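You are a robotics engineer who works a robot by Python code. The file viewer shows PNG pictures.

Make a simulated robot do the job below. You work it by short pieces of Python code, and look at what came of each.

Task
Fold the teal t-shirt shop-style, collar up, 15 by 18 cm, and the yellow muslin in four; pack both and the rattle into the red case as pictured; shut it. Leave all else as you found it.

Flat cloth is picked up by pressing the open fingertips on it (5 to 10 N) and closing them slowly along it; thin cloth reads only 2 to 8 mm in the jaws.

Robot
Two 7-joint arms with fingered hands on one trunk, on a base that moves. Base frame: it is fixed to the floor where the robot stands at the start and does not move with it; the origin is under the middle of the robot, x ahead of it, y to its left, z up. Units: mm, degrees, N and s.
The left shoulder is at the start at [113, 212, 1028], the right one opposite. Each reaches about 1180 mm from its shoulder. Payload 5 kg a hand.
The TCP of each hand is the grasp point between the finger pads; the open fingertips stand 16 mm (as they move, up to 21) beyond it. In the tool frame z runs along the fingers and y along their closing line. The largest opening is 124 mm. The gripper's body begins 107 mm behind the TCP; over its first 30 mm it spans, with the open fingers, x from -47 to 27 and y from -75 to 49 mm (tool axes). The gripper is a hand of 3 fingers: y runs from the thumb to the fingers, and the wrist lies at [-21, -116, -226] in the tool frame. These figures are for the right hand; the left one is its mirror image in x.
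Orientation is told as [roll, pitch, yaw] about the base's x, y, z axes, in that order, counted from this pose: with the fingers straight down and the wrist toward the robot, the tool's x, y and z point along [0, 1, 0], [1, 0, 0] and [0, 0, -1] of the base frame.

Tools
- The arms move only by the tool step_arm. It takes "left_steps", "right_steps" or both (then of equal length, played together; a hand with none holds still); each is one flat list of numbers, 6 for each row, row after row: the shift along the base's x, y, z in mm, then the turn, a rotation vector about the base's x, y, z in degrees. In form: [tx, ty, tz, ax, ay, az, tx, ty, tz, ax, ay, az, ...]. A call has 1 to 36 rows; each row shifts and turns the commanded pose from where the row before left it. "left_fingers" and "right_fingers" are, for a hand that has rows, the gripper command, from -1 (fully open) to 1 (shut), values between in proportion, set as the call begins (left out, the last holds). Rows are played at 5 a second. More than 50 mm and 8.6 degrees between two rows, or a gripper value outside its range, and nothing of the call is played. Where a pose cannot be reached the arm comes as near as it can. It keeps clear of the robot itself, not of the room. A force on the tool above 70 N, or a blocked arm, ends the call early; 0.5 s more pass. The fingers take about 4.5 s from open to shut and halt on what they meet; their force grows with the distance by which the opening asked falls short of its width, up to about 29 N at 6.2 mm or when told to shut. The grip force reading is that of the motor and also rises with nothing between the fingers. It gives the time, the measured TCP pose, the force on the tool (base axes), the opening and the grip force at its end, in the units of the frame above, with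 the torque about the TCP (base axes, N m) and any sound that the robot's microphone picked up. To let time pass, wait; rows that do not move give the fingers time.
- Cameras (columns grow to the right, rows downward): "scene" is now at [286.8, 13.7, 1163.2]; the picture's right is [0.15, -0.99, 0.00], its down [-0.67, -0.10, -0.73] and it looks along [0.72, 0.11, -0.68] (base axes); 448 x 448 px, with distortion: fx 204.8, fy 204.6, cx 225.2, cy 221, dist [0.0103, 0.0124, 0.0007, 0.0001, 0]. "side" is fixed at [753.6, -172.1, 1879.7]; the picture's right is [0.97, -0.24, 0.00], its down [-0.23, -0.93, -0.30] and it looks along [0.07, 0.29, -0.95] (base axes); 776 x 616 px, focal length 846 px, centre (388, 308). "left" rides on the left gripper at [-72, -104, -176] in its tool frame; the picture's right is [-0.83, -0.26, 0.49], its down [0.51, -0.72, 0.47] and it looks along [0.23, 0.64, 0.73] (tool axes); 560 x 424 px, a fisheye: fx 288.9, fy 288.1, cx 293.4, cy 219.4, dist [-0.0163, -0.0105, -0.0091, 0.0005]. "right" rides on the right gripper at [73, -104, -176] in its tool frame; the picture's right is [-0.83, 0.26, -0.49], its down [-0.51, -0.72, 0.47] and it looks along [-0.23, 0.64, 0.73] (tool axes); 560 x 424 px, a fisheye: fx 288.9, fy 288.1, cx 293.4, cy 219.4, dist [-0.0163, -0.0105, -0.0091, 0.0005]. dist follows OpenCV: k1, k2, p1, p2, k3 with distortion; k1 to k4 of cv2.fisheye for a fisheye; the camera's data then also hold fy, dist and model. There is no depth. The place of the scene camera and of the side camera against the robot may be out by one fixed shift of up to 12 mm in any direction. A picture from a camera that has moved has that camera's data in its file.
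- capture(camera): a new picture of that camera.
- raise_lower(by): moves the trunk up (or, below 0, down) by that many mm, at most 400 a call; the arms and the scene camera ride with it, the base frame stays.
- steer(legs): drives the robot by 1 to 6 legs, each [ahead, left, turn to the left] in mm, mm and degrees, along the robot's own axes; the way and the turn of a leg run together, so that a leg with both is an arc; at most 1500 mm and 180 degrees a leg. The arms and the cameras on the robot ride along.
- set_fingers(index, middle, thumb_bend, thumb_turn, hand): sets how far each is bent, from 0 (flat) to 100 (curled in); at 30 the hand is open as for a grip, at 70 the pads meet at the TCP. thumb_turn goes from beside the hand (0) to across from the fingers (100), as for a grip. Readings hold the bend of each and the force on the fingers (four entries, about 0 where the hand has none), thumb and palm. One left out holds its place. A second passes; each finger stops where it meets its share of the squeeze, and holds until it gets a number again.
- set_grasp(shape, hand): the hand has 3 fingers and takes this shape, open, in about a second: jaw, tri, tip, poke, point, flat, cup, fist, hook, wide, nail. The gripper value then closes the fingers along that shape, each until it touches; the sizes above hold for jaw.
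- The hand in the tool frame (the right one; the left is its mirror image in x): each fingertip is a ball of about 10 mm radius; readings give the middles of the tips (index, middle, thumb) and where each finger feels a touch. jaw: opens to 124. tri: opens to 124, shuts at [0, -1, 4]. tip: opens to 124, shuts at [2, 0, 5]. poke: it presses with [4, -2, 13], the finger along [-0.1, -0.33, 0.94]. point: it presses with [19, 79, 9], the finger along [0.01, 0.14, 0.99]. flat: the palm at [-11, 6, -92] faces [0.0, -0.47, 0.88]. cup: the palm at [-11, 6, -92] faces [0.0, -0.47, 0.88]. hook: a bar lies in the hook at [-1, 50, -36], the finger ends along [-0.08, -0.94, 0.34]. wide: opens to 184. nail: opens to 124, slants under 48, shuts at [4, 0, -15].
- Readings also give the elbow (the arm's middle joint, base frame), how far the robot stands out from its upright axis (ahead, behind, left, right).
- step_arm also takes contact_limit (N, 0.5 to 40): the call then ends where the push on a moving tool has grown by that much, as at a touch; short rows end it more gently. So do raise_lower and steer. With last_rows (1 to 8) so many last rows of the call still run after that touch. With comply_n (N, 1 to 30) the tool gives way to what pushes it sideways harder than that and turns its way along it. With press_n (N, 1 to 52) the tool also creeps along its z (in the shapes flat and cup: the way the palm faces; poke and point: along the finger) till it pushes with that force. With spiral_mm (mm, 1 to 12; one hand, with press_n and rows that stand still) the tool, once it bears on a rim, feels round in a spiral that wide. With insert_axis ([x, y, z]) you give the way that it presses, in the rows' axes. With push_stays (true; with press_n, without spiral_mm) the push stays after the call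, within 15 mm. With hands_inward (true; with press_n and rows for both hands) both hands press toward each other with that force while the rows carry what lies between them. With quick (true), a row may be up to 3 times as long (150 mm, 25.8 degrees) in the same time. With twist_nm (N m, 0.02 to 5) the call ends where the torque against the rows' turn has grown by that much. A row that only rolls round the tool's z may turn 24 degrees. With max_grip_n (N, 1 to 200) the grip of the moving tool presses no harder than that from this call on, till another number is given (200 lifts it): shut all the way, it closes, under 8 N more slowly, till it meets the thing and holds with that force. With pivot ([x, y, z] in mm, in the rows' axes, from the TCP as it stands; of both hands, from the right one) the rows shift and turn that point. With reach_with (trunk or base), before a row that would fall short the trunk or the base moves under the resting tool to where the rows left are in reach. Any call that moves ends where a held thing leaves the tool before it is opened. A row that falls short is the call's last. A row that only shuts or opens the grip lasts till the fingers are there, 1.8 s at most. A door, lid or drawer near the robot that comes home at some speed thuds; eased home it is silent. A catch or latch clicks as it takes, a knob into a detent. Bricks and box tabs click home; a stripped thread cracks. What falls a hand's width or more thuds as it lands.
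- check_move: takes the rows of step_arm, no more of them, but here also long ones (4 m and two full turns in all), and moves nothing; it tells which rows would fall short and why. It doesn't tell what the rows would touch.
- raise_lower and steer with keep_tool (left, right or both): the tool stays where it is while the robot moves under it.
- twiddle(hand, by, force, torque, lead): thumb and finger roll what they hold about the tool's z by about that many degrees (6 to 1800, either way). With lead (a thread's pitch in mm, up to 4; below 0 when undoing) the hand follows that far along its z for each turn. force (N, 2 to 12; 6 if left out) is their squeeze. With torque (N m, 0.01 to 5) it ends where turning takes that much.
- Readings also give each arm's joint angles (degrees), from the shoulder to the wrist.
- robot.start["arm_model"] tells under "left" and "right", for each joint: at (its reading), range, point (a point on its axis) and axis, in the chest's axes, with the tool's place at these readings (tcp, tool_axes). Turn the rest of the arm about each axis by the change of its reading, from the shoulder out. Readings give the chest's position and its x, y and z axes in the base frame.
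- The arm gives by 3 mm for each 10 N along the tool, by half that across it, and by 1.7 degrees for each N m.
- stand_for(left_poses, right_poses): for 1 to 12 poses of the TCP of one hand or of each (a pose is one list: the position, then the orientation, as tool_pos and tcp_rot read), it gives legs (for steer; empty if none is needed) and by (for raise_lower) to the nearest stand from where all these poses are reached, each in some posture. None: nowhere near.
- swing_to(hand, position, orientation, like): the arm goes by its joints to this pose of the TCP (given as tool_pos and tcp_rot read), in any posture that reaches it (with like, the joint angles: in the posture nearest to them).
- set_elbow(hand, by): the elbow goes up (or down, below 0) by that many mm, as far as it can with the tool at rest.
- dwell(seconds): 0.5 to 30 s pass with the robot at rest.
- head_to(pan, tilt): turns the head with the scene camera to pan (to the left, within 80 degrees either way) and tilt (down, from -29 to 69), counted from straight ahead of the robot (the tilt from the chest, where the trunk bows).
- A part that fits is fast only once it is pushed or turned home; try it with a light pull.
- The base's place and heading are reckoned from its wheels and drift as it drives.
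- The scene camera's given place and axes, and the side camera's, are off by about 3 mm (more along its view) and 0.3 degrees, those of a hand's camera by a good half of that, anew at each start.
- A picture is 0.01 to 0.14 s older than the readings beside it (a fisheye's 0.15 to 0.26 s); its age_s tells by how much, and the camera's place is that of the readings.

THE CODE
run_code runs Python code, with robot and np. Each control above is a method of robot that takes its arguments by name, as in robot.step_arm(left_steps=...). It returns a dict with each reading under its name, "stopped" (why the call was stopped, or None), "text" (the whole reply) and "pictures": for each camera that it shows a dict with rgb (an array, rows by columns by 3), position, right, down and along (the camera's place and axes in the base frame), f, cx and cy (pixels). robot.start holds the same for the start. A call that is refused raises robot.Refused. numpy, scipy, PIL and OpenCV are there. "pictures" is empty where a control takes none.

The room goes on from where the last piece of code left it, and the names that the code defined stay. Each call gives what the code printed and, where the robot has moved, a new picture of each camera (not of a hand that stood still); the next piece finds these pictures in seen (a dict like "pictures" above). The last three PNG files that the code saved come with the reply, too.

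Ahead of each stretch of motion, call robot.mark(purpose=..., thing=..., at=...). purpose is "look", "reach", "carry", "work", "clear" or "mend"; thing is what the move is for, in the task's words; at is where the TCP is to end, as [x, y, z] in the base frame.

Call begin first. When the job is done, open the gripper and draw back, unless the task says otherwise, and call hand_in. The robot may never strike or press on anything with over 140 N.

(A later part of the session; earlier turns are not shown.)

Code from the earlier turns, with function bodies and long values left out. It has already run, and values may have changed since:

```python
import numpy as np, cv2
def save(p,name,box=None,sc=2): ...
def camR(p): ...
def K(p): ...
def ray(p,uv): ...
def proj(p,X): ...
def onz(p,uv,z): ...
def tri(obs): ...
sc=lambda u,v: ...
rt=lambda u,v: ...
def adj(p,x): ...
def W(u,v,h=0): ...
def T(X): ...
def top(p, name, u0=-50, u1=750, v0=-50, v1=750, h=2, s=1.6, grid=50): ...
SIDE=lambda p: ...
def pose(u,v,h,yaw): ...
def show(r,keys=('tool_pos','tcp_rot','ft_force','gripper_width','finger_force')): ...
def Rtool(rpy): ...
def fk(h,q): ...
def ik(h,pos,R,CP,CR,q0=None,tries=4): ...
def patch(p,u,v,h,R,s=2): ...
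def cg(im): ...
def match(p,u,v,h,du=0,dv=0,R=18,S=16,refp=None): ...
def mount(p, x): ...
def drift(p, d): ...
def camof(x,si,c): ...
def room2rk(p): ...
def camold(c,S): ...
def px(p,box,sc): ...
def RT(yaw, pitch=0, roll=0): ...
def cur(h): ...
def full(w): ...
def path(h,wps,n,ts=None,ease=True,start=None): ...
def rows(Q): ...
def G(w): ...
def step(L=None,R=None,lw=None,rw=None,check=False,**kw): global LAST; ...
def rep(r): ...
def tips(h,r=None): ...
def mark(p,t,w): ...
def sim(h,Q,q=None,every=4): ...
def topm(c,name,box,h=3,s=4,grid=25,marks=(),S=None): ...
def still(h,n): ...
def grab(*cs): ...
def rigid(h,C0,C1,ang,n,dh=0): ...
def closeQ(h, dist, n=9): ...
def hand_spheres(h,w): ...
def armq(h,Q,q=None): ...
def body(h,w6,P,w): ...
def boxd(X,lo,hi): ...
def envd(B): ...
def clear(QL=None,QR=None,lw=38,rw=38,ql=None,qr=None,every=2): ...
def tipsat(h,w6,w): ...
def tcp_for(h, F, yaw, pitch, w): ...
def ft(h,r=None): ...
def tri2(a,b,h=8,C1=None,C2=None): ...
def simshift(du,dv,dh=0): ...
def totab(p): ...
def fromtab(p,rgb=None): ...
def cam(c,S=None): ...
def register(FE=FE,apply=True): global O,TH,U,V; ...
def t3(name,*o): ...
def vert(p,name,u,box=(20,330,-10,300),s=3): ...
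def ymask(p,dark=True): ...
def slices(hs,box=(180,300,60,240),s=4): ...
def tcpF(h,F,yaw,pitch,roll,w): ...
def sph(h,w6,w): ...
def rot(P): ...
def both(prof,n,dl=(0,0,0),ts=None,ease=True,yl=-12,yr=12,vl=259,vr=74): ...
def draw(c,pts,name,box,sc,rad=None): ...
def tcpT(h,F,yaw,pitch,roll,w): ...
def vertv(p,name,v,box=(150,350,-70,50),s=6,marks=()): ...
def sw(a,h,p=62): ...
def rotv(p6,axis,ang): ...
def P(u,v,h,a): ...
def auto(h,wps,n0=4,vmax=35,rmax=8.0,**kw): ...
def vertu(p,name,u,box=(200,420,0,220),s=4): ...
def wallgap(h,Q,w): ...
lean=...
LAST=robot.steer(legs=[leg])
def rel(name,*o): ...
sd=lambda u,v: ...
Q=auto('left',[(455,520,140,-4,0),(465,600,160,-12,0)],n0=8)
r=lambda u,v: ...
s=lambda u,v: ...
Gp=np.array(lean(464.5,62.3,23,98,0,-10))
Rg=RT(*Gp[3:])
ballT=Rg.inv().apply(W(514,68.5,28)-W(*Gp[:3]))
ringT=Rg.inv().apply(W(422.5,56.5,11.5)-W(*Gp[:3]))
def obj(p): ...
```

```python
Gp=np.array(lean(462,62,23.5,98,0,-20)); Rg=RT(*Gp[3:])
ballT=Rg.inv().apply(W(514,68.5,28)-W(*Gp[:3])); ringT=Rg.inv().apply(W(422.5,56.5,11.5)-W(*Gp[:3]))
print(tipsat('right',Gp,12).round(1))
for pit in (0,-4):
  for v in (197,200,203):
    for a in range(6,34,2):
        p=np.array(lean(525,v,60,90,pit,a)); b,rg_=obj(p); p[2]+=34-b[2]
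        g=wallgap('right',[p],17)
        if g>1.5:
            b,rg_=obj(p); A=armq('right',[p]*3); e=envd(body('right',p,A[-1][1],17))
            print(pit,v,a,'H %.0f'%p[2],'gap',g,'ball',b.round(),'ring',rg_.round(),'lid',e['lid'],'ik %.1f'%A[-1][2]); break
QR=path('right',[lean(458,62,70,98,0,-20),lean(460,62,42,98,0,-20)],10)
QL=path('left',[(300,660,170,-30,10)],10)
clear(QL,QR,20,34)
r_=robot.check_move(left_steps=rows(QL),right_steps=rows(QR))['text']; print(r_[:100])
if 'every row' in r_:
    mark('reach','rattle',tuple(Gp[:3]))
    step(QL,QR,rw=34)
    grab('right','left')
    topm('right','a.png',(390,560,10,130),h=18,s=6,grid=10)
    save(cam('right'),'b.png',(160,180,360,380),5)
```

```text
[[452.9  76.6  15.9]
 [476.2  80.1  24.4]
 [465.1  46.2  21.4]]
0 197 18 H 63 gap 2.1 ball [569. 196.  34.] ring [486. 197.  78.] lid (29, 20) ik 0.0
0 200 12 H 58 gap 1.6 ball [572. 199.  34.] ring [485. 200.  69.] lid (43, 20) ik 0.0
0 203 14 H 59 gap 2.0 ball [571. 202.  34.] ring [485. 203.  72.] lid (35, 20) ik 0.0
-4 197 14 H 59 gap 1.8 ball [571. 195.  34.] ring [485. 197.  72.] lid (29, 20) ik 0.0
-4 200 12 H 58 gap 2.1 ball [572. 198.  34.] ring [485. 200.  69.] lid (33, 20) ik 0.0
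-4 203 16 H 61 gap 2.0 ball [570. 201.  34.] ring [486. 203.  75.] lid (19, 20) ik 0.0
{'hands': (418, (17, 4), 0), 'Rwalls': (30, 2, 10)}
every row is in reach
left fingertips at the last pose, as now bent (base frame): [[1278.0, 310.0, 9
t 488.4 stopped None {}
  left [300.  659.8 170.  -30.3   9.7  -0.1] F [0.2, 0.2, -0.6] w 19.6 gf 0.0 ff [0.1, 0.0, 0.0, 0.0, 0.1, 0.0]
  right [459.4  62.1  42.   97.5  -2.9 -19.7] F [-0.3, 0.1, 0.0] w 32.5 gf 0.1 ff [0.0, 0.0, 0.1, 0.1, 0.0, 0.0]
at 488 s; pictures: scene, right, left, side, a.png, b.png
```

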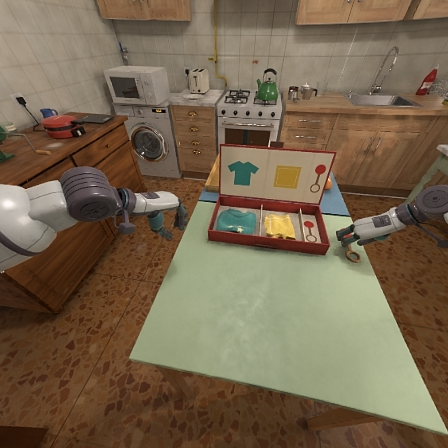

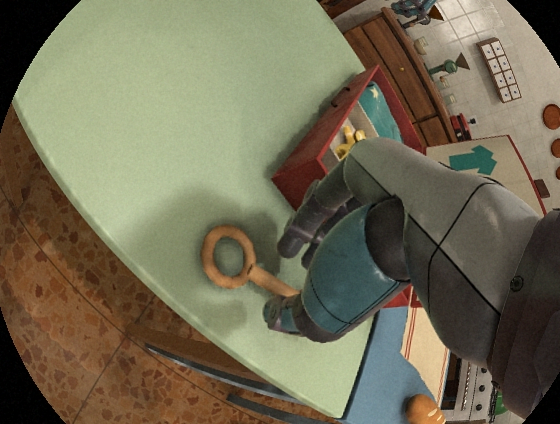

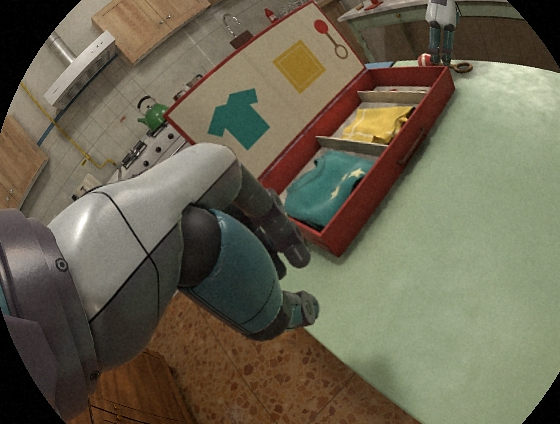

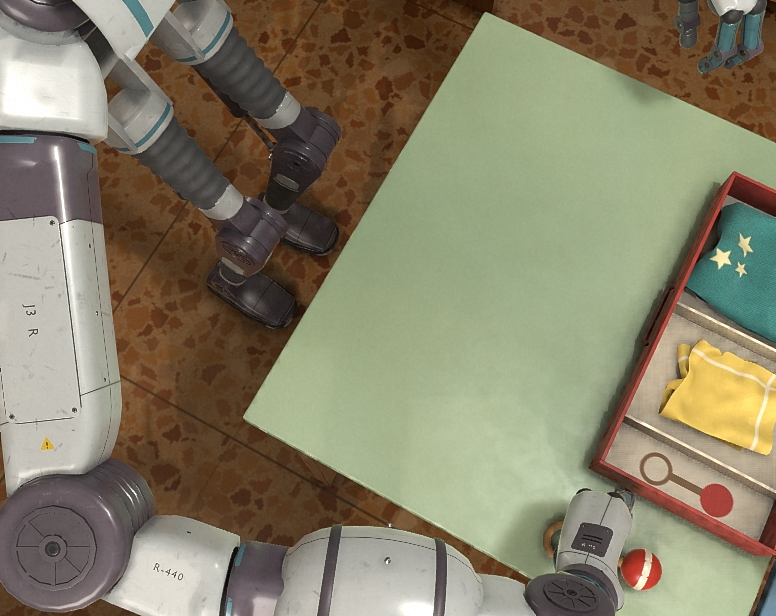

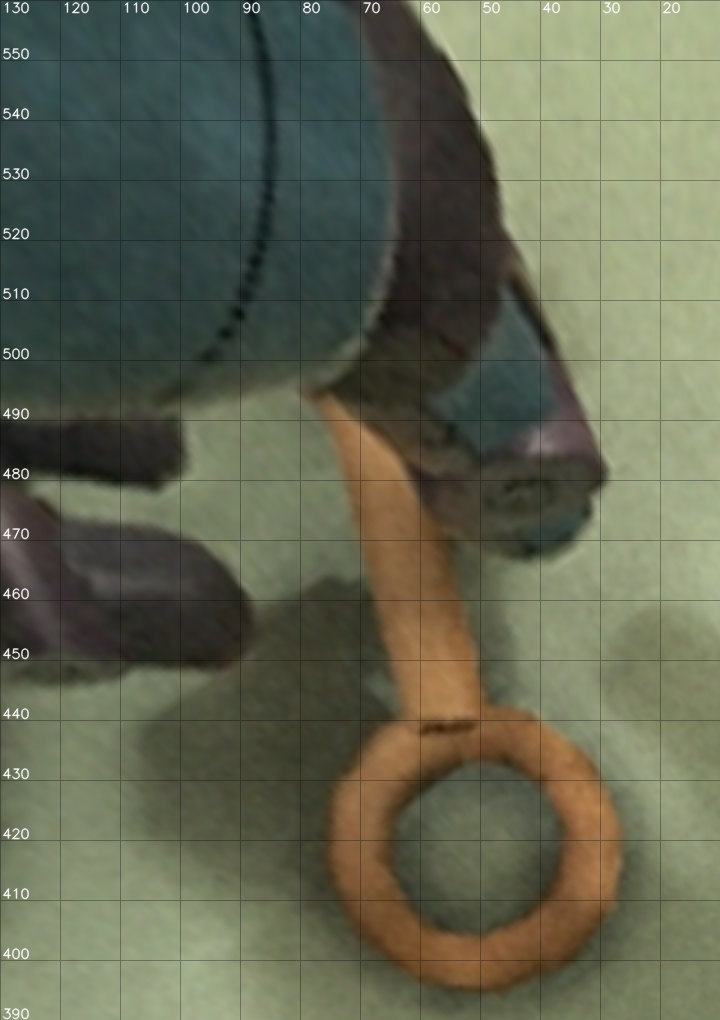

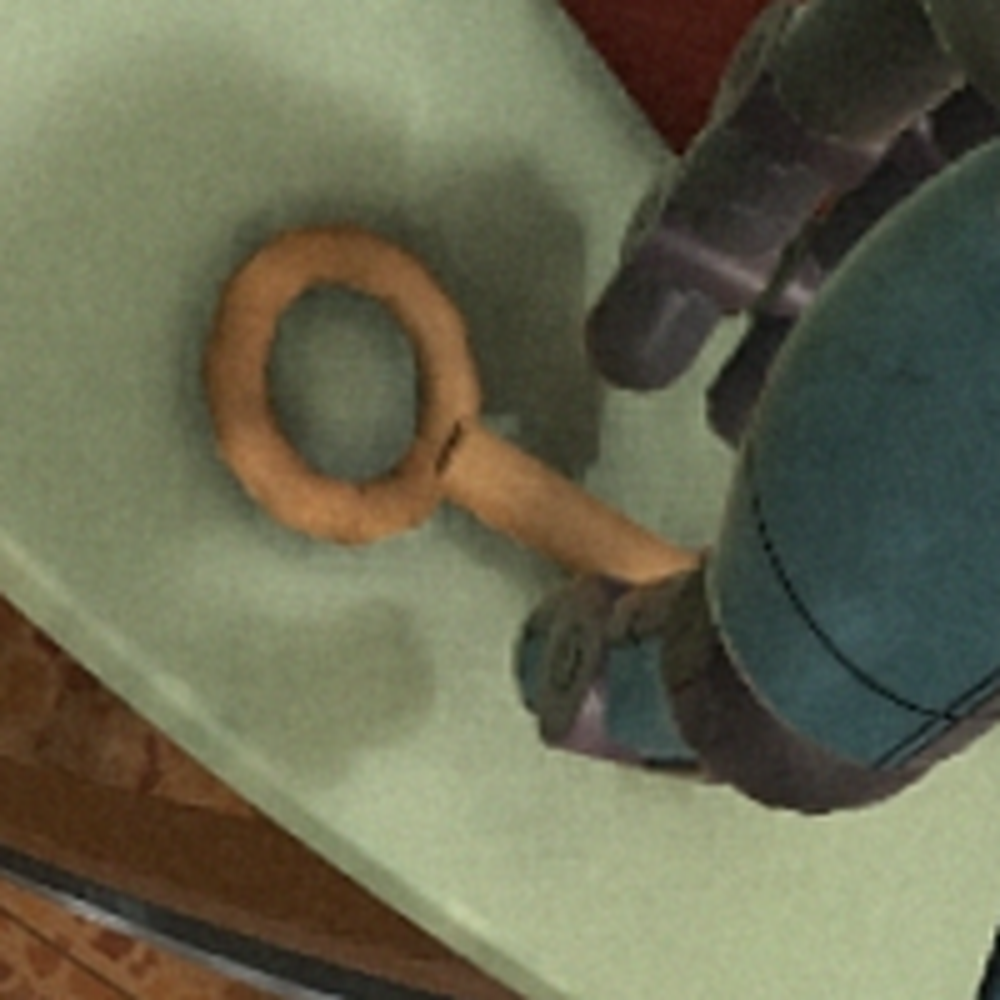

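```python
step(None,path('right',[lean(463,63.5,21,98,0,-19)],4,ease=False),contact_limit=2.5)
if LAST['stopped']: 
    c=cur('right'); c[2]+=1.5; Q=path('right',[c],1); Q=np.vstack([Q]+[Q[-1:]]*5)
else: Q=still('right',6)
step(None,Q,rw=0,max_grip_n=10)
print(tips('right'))
grab('right','left')
save(cam('right'),'b.png',(160,180,360,380),5)
save(cam('left'),'c.png',(390,10,500,100),9)
```

```text
t 490.0 stopped stopped in row 4 (right hand): the force on the tool changed by as much as was asked; the commanded pose now lies on the row's line, as far along as the tool got {}
  left [300.2 659.5 170.  -30.3   9.7  -0.1] F [0.1, -0.1, -0.7] w 19.6 gf 0.1 ff [0.1, 0.1, 0.0, 0.0, 0.0, 0.0]
  right [463.6  63.3  22.7  97.5  -2.4 -19.1] F [-0.1, 0.0, 0.6] w 32.6 gf 0.0 ff [0.4, 0.0, 0.0, 0.1, 0.1, 0.0]
t 491.7 stopped None {}
  left [300.  659.6 170.2 -30.3   9.8  -0.1] F [0.0, -0.2, -0.9] w 19.6 gf 0.1 ff [0.0, 0.0, 0.1, 0.0, 0.0, 0.0]
  right [463.7  63.5  25.1  97.4  -2.4 -19.2] F [-0.3, 0.0, 4.1] w 3.7 gf 9.6 ff [7.1, 1.5, 0.0, 0.0, 8.6, 0.0]
[[456.3  73.3  16.1]
 [477.7  76.7  24.4]
 [468.1  50.   22.8]]
at 492 s; pictures: scene, right, side, b.png, c.png
```

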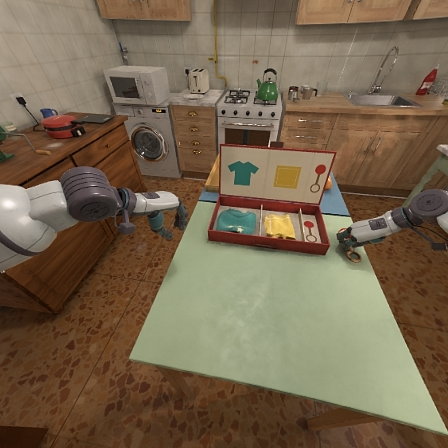

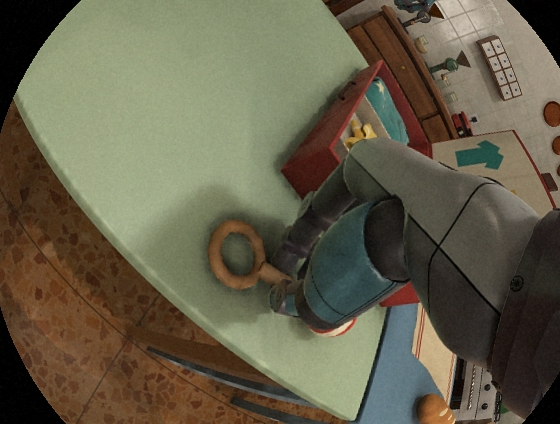

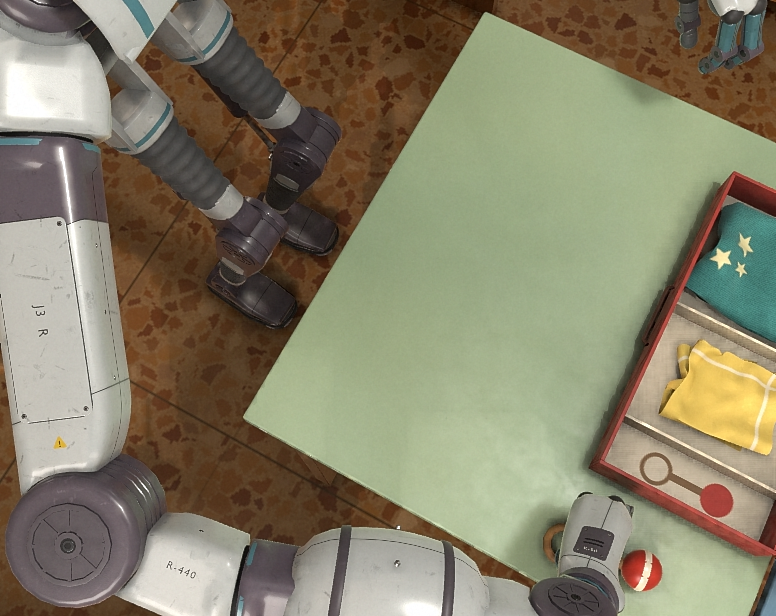

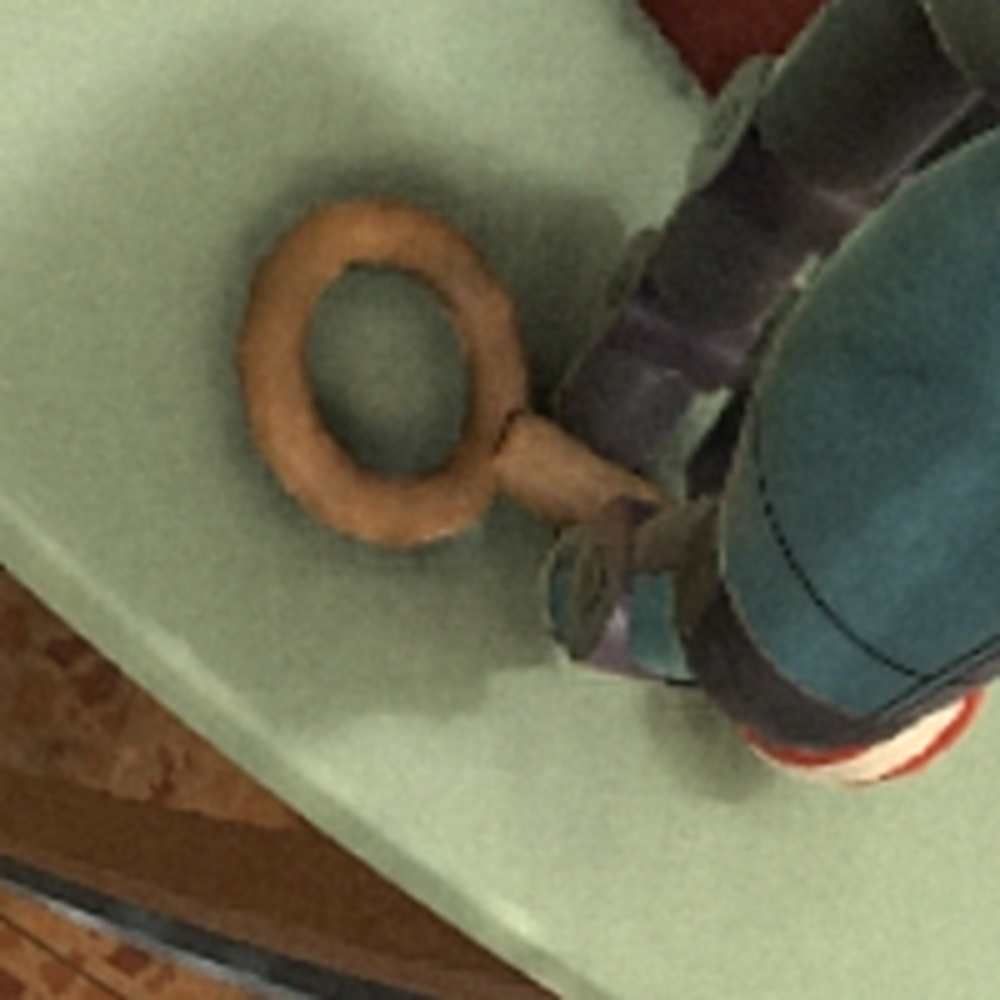

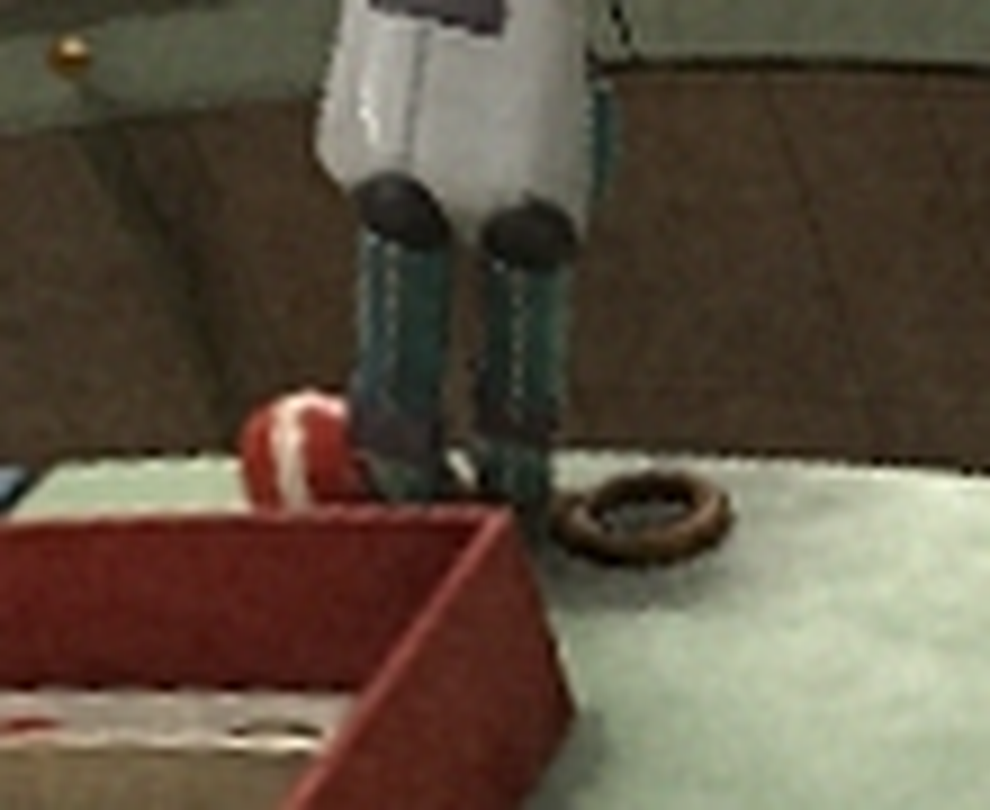

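```python
c=cur('right'); c[2]+=12
mark('carry','rattle',(525,200,58))
step(None,path('right',[c],4))
print(tips('right'))
grab('right','left')
save(cam('right'),'b.png',(160,180,360,380),5)
save(cam('left'),'c.png',(390,10,500,100),9)
```

```text
t 492.9 stopped stopped in row 4 (right hand): the held thing left the tool; the commanded pose is now the measured one {}
  left [300.2 659.6 170.2 -30.3   9.8  -0.1] F [0.1, 0.0, -0.9] w 19.6 gf 0.0 ff [0.1, 0.1, 0.1, 0.1, 0.0, 0.1]
  right [462.7  63.3  36.3  97.5  -2.5 -19.1] F [-0.3, 0.2, -0.2] w 0.0 gf 1.8 ff [0.0, 0.1, 0.0, 0.1, 0.2, 0.0]
[[455.4  67.8  28.7]
 [476.8  74.7  35.7]
 [466.2  53.3  32.6]]
at 493 s; pictures: scene, right, side, b.png, c.png
```

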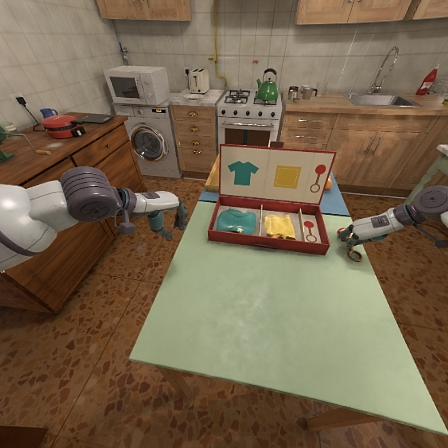

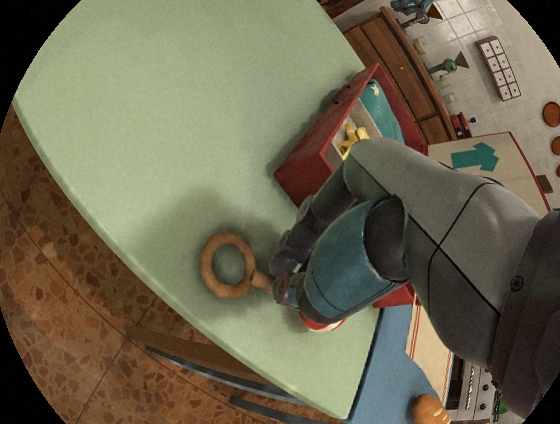

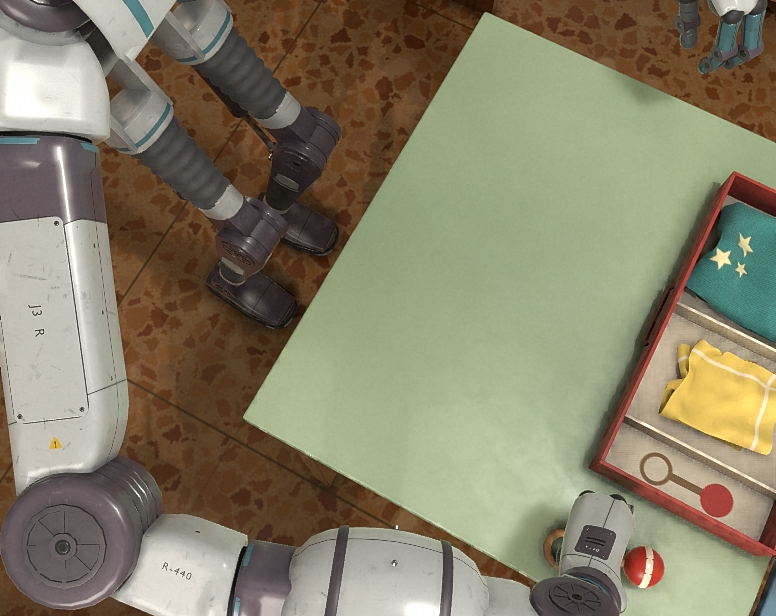

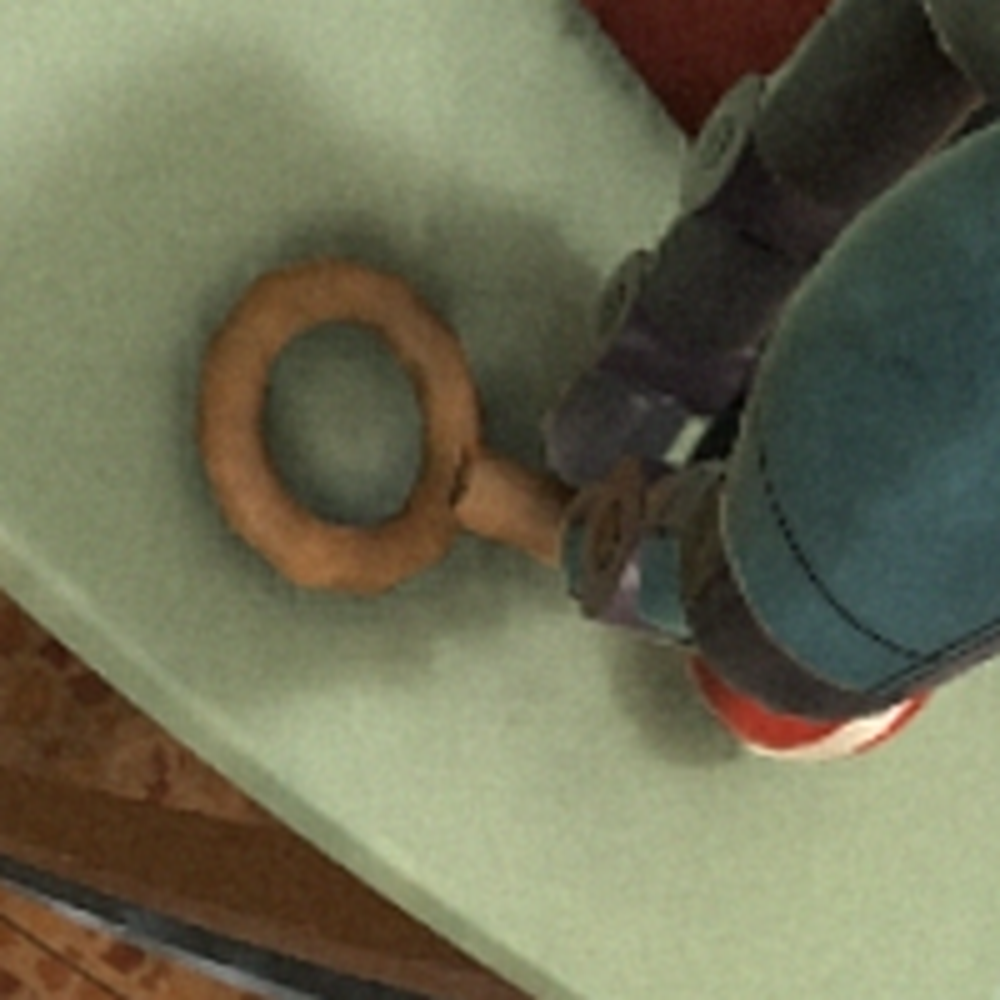

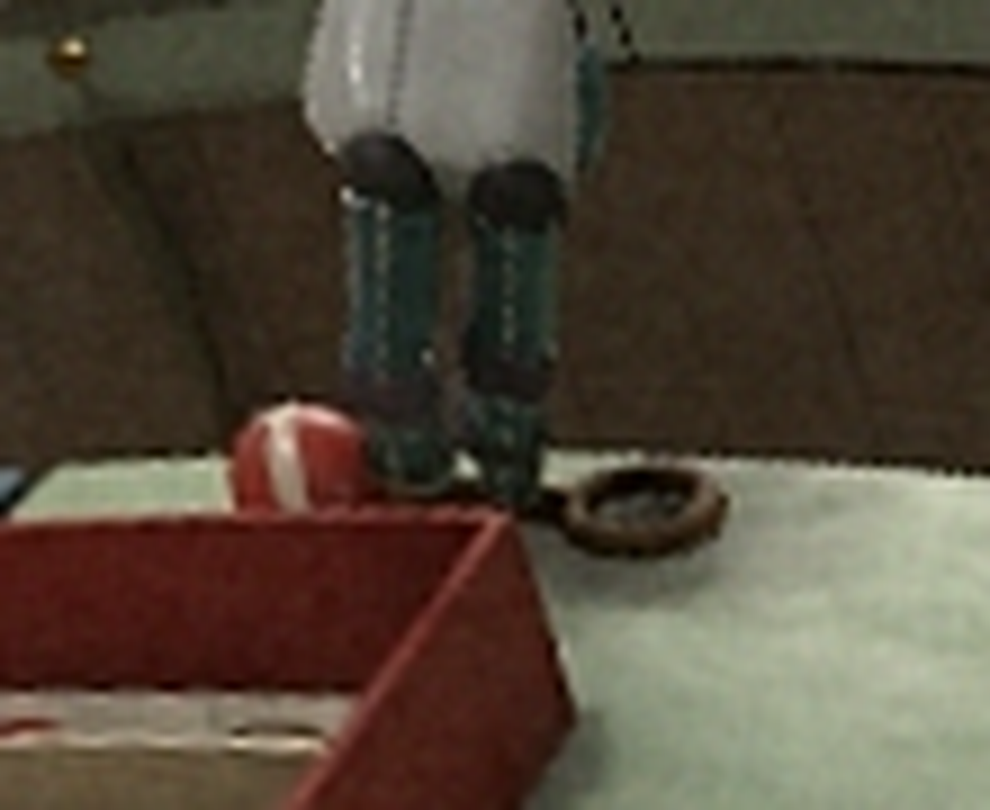

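```python
grab('right','side','left','scene')
print(cur('right'), cur('left'))
print(tips('right'))
topm('right','a.png',(380,570,-10,140),h=16,s=5,grid=10)
topm('side','b.png',(380,570,-10,140),h=16,s=5,grid=10)
save(cam('right'),'c.png',None,2)
import inspect
```

```text
[462.7  63.3  36.3  97.5  -2.5 -19.1] [300.2 659.6 170.2 -30.3   9.8  -0.1]
[[455.4  67.8  28.7]
 [476.8  74.7  35.7]
 [466.2  53.3  32.6]]
at 493 s; pictures: a.png, b.png, c.png
```

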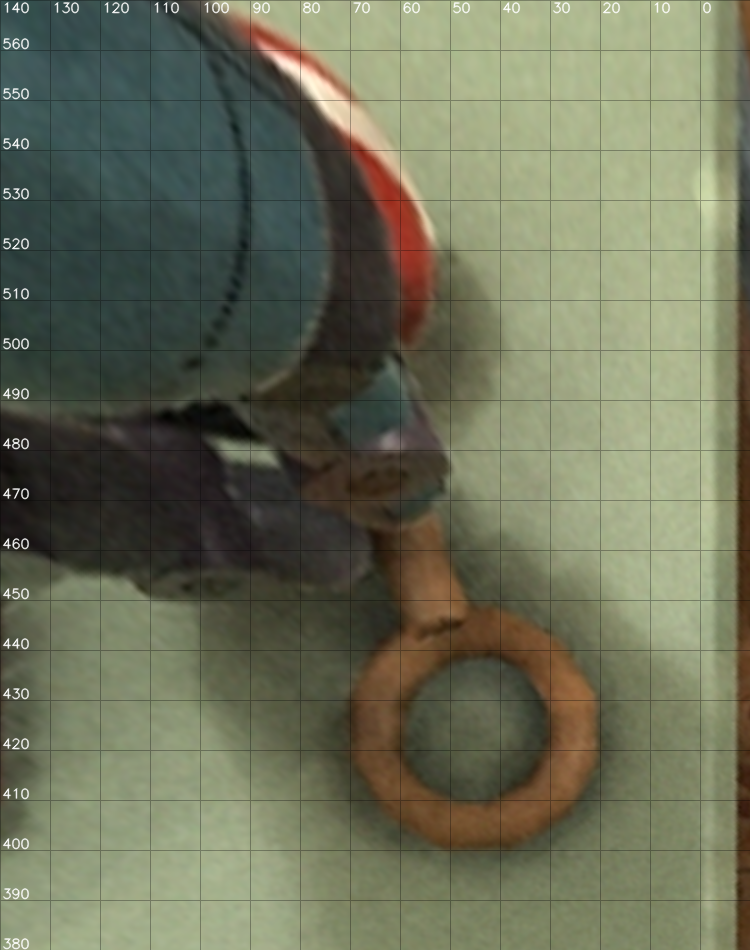

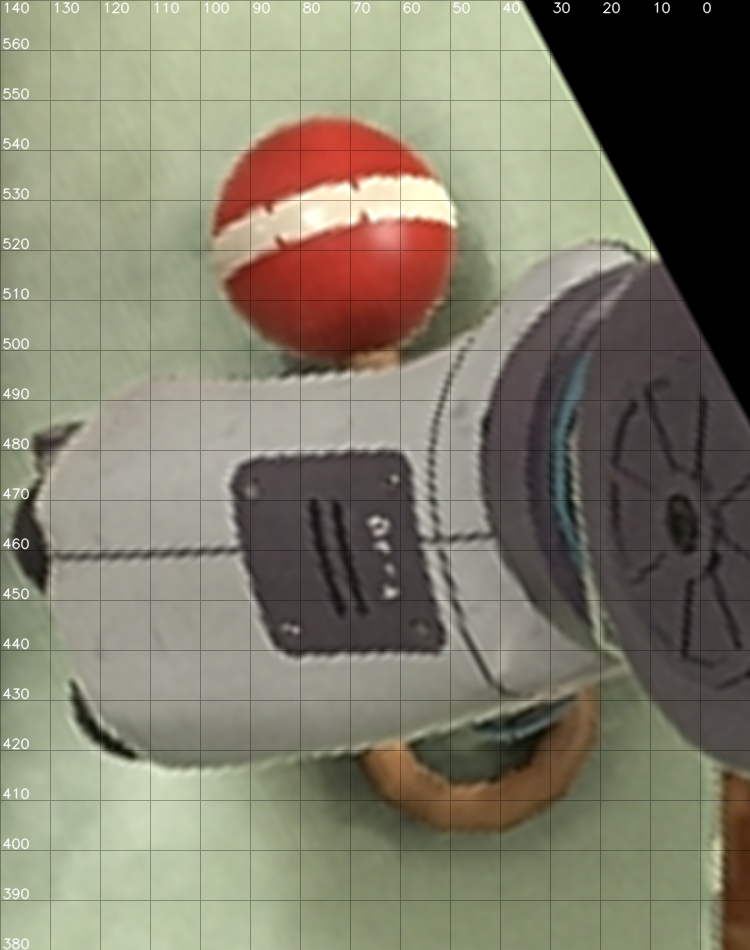

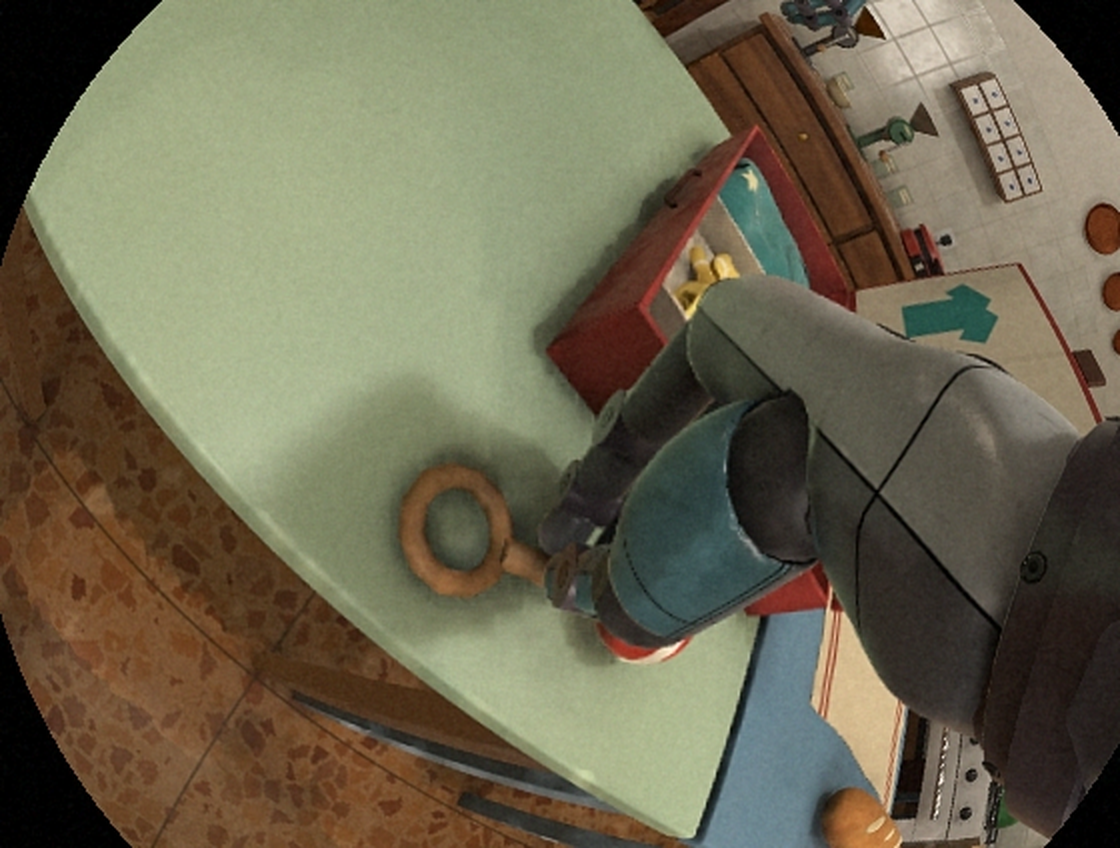

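```python
save(cam('side'),'a.png',None,1.5)
save(cam('left'),'b.png',None,2)
save(cam('scene'),'c.png',None,2.2)
print(LAST['text'])
```

```text
time: 492.9
left_tool_pos: [1280.5, 333.0, 962.4]
left_tcp_rot: [-0.1, -9.8, -74.0]
left_ft_force: [0.1, 0.0, -0.9]
left_moment: [-0.08, -0.01, -0.01]
left_gripper_width: 19.6
left_finger_force: 0.0
left_shape: jaw
left_bend: [63.0, 63.0, 64.0, 100.0]
left_finger forces: [0.1, 0.1, 0.1, 0.1, 0.0, 0.1]
left_fingertips: [[-9.0, 21.3, 4.9], [16.4, 20.8, 4.3], [-0.8, -22.0, 4.0]]
left_joint angles: [64.3, 69.6, -44.3, 128.4, 57.2, -53.1, 24.9]
left_elbow: [1254.0, 926.0, 1121.9]
right_tool_pos: [985.8, -210.3, 828.5]
right_tcp_rot: [-19.1, 2.5, 53.8]
right_ft_force: [-0.3, 0.2, -0.2]
right_moment: [-0.05, -0.11, -0.03]
right_gripper_width: 0.0
right_finger_force: 1.8
right_shape: jaw
right_bend: [70.0, 70.0, 70.0, 100.0]
right_finger forces: [0.0, 0.1, 0.0, 0.1, 0.2, 0.0]
right_fingertips: [[8.7, 5.8, 4.8], [-14.6, 9.5, 5.2], [-0.7, -10.2, 4.6]]
right_joint angles: [78.5, 55.9, -58.0, 80.4, 103.7, -64.6, -92.7]
right_elbow: [488.9, -59.1, 1092.1]
right joints allow a turn about the tool's z of: [50.0, -120.0]
trunk travel left (down, up): [-449.0, 115.0]
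robot x, y, heading: [657.0, 590.2, -42.6]
stands out: [810.0, 260.0, 740.0, 680.0]
chest position: [696.6, 553.9, 1264.1]
chest axes: [[0.6615, -0.6107, -0.4354], [0.6783, 0.7348, 0.0], [0.3199, -0.2953, 0.9002]]
head pan, tilt: [8.6, 43.0]
stopped in row 4 (right hand): the held thing left the tool; the commanded pose is now the measured one
at 493 s; pictures: a.png, b.png, c.png
```

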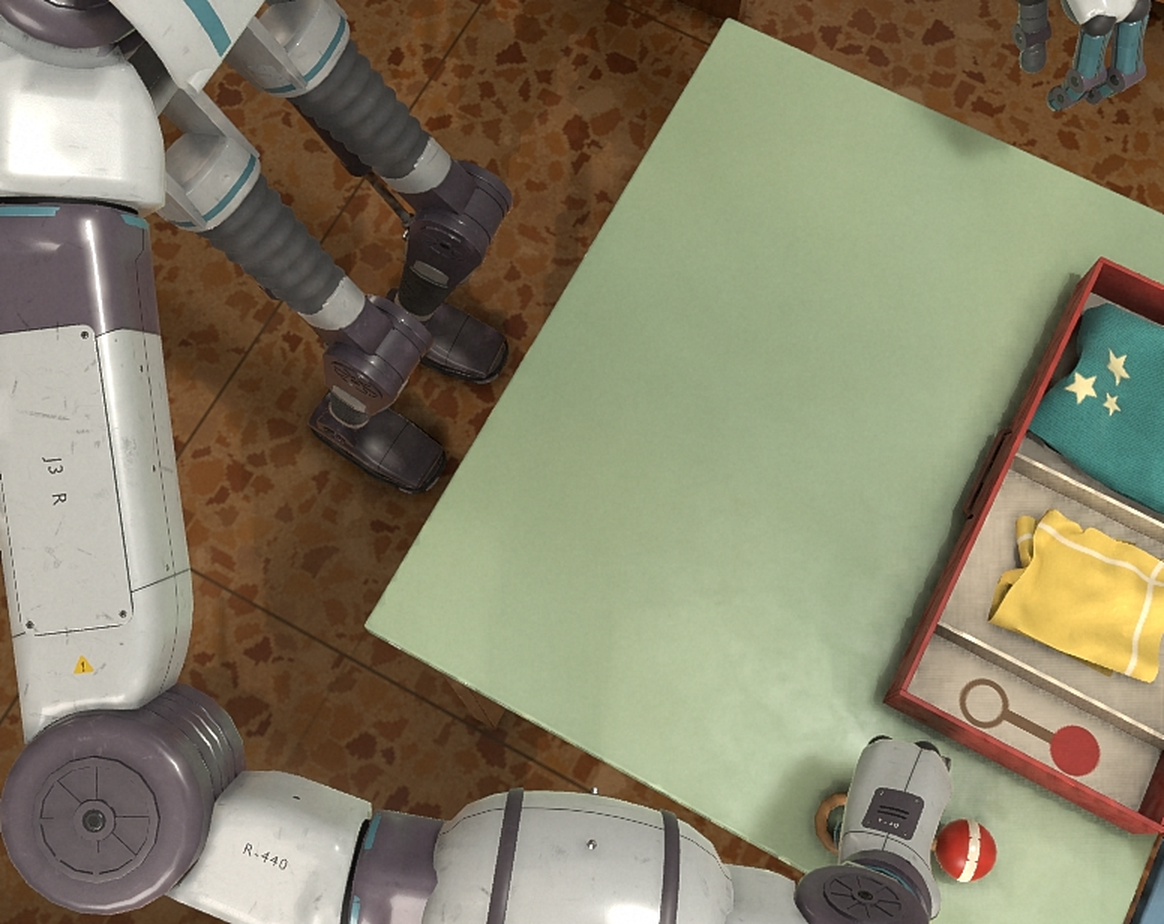

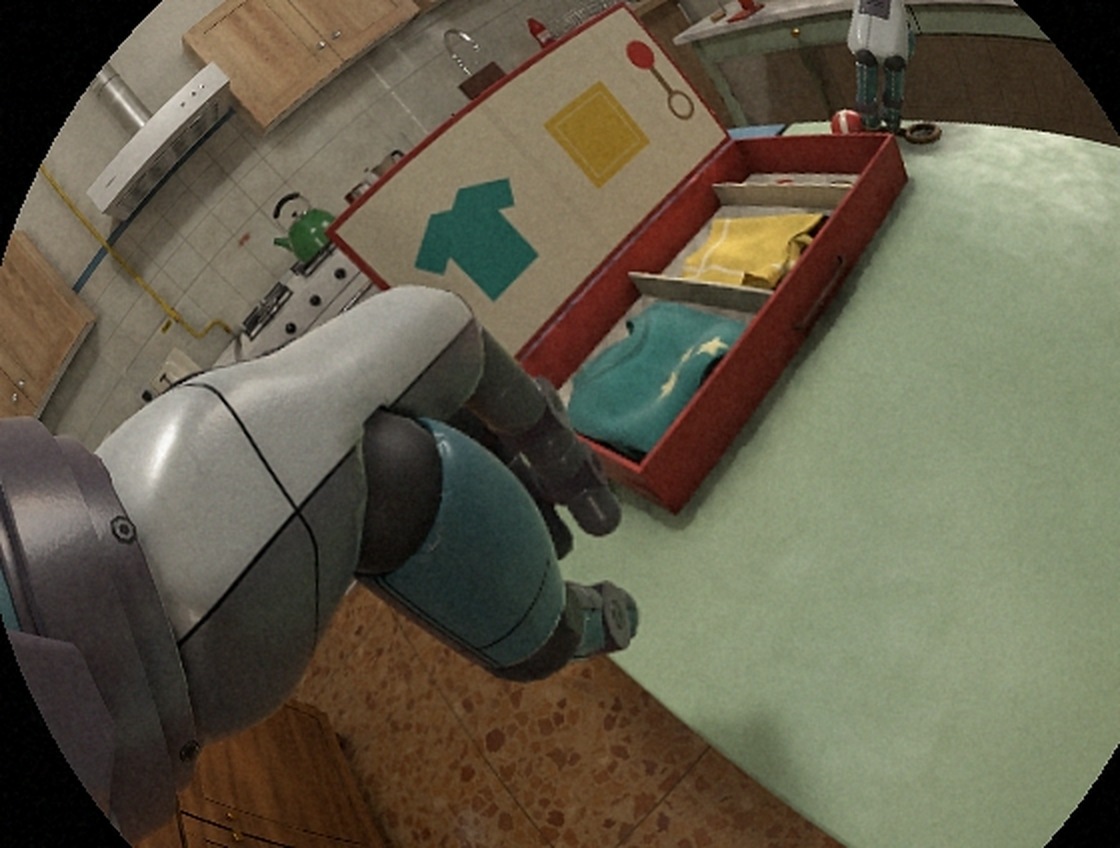

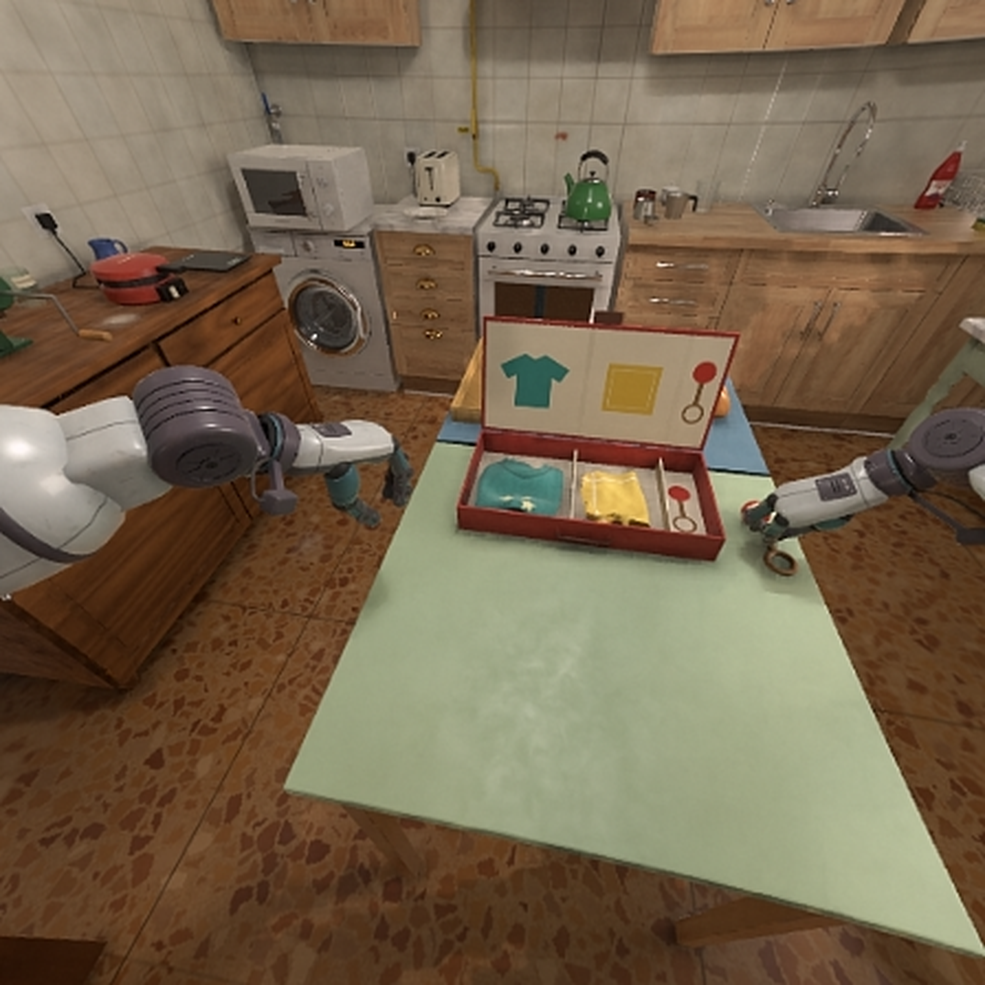

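```python
import cv2
from PIL import Image, ImageDraw
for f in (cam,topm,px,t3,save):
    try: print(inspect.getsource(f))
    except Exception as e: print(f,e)
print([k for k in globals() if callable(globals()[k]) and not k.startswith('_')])
p=cam('right'); print(T(np.array(p['position'])), T(np.array(cam('side')['position'])))
```

```text
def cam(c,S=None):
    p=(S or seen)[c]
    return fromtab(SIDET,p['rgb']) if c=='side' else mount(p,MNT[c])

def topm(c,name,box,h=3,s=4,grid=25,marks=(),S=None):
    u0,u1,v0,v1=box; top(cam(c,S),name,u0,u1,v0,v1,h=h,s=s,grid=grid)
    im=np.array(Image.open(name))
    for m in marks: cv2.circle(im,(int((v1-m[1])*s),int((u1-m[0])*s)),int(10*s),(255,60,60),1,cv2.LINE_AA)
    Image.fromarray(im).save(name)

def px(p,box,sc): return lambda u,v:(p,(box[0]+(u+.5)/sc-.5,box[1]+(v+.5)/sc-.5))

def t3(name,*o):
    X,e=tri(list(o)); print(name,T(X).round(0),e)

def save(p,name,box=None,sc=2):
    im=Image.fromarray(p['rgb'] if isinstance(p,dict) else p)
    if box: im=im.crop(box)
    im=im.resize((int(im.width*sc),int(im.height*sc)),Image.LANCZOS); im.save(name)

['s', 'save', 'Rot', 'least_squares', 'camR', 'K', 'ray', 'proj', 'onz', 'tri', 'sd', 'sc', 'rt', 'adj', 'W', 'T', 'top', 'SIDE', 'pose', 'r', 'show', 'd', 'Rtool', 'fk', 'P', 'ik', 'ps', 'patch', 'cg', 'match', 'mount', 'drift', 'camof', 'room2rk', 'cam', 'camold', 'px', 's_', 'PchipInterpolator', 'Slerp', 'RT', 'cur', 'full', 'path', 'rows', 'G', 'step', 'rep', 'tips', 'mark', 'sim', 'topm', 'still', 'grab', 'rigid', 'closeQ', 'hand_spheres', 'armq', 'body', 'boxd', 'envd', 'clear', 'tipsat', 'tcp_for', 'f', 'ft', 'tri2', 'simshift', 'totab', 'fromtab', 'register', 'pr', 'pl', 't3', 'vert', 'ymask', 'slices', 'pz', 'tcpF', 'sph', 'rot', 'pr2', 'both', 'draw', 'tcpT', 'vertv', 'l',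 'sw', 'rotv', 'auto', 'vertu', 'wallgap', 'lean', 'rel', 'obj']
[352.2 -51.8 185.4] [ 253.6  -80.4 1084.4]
at 493 s; pictures: none, as the robot has not moved
```

```python
box=(180,215,380,350); sc_=6
save(cam('right'),'a.png',box,sc_)
im=np.array(Image.open('a.png'))
def pj(p,X,box,sc):
    q=np.array([proj(p,W(*x)) for x in np.atleast_2d(X)]).reshape(-1,2)
    return (q-np.array(box[:2])+.5)*sc-.5
def circ3(p,c,r):
    C=T(np.array(p['position'])); d=np.array(c)-C; d/=np.linalg.norm(d); a=np.cross(d,[0,0,1]); a/=np.linalg.norm(a); b=np.cross(d,a)
    t=np.linspace(0,2*np.pi,40); return np.array(c)+r*(np.outer(np.cos(t),a)+np.outer(np.sin(t),b))
p=cam('right')
im=cv2.convertScaleAbs(im,alpha=1.5)
Image.fromarray(im).save('b.png')
for c in tips('right'):
    cv2.polylines(im,[pj(p,circ3(p,c,10),box,sc_).astype(np.int32)],True,(0,255,255),1,cv2.LINE_AA)
Image.fromarray(im).save('a.png')
```

```text
at 493 s; pictures: b.png, a.png
```

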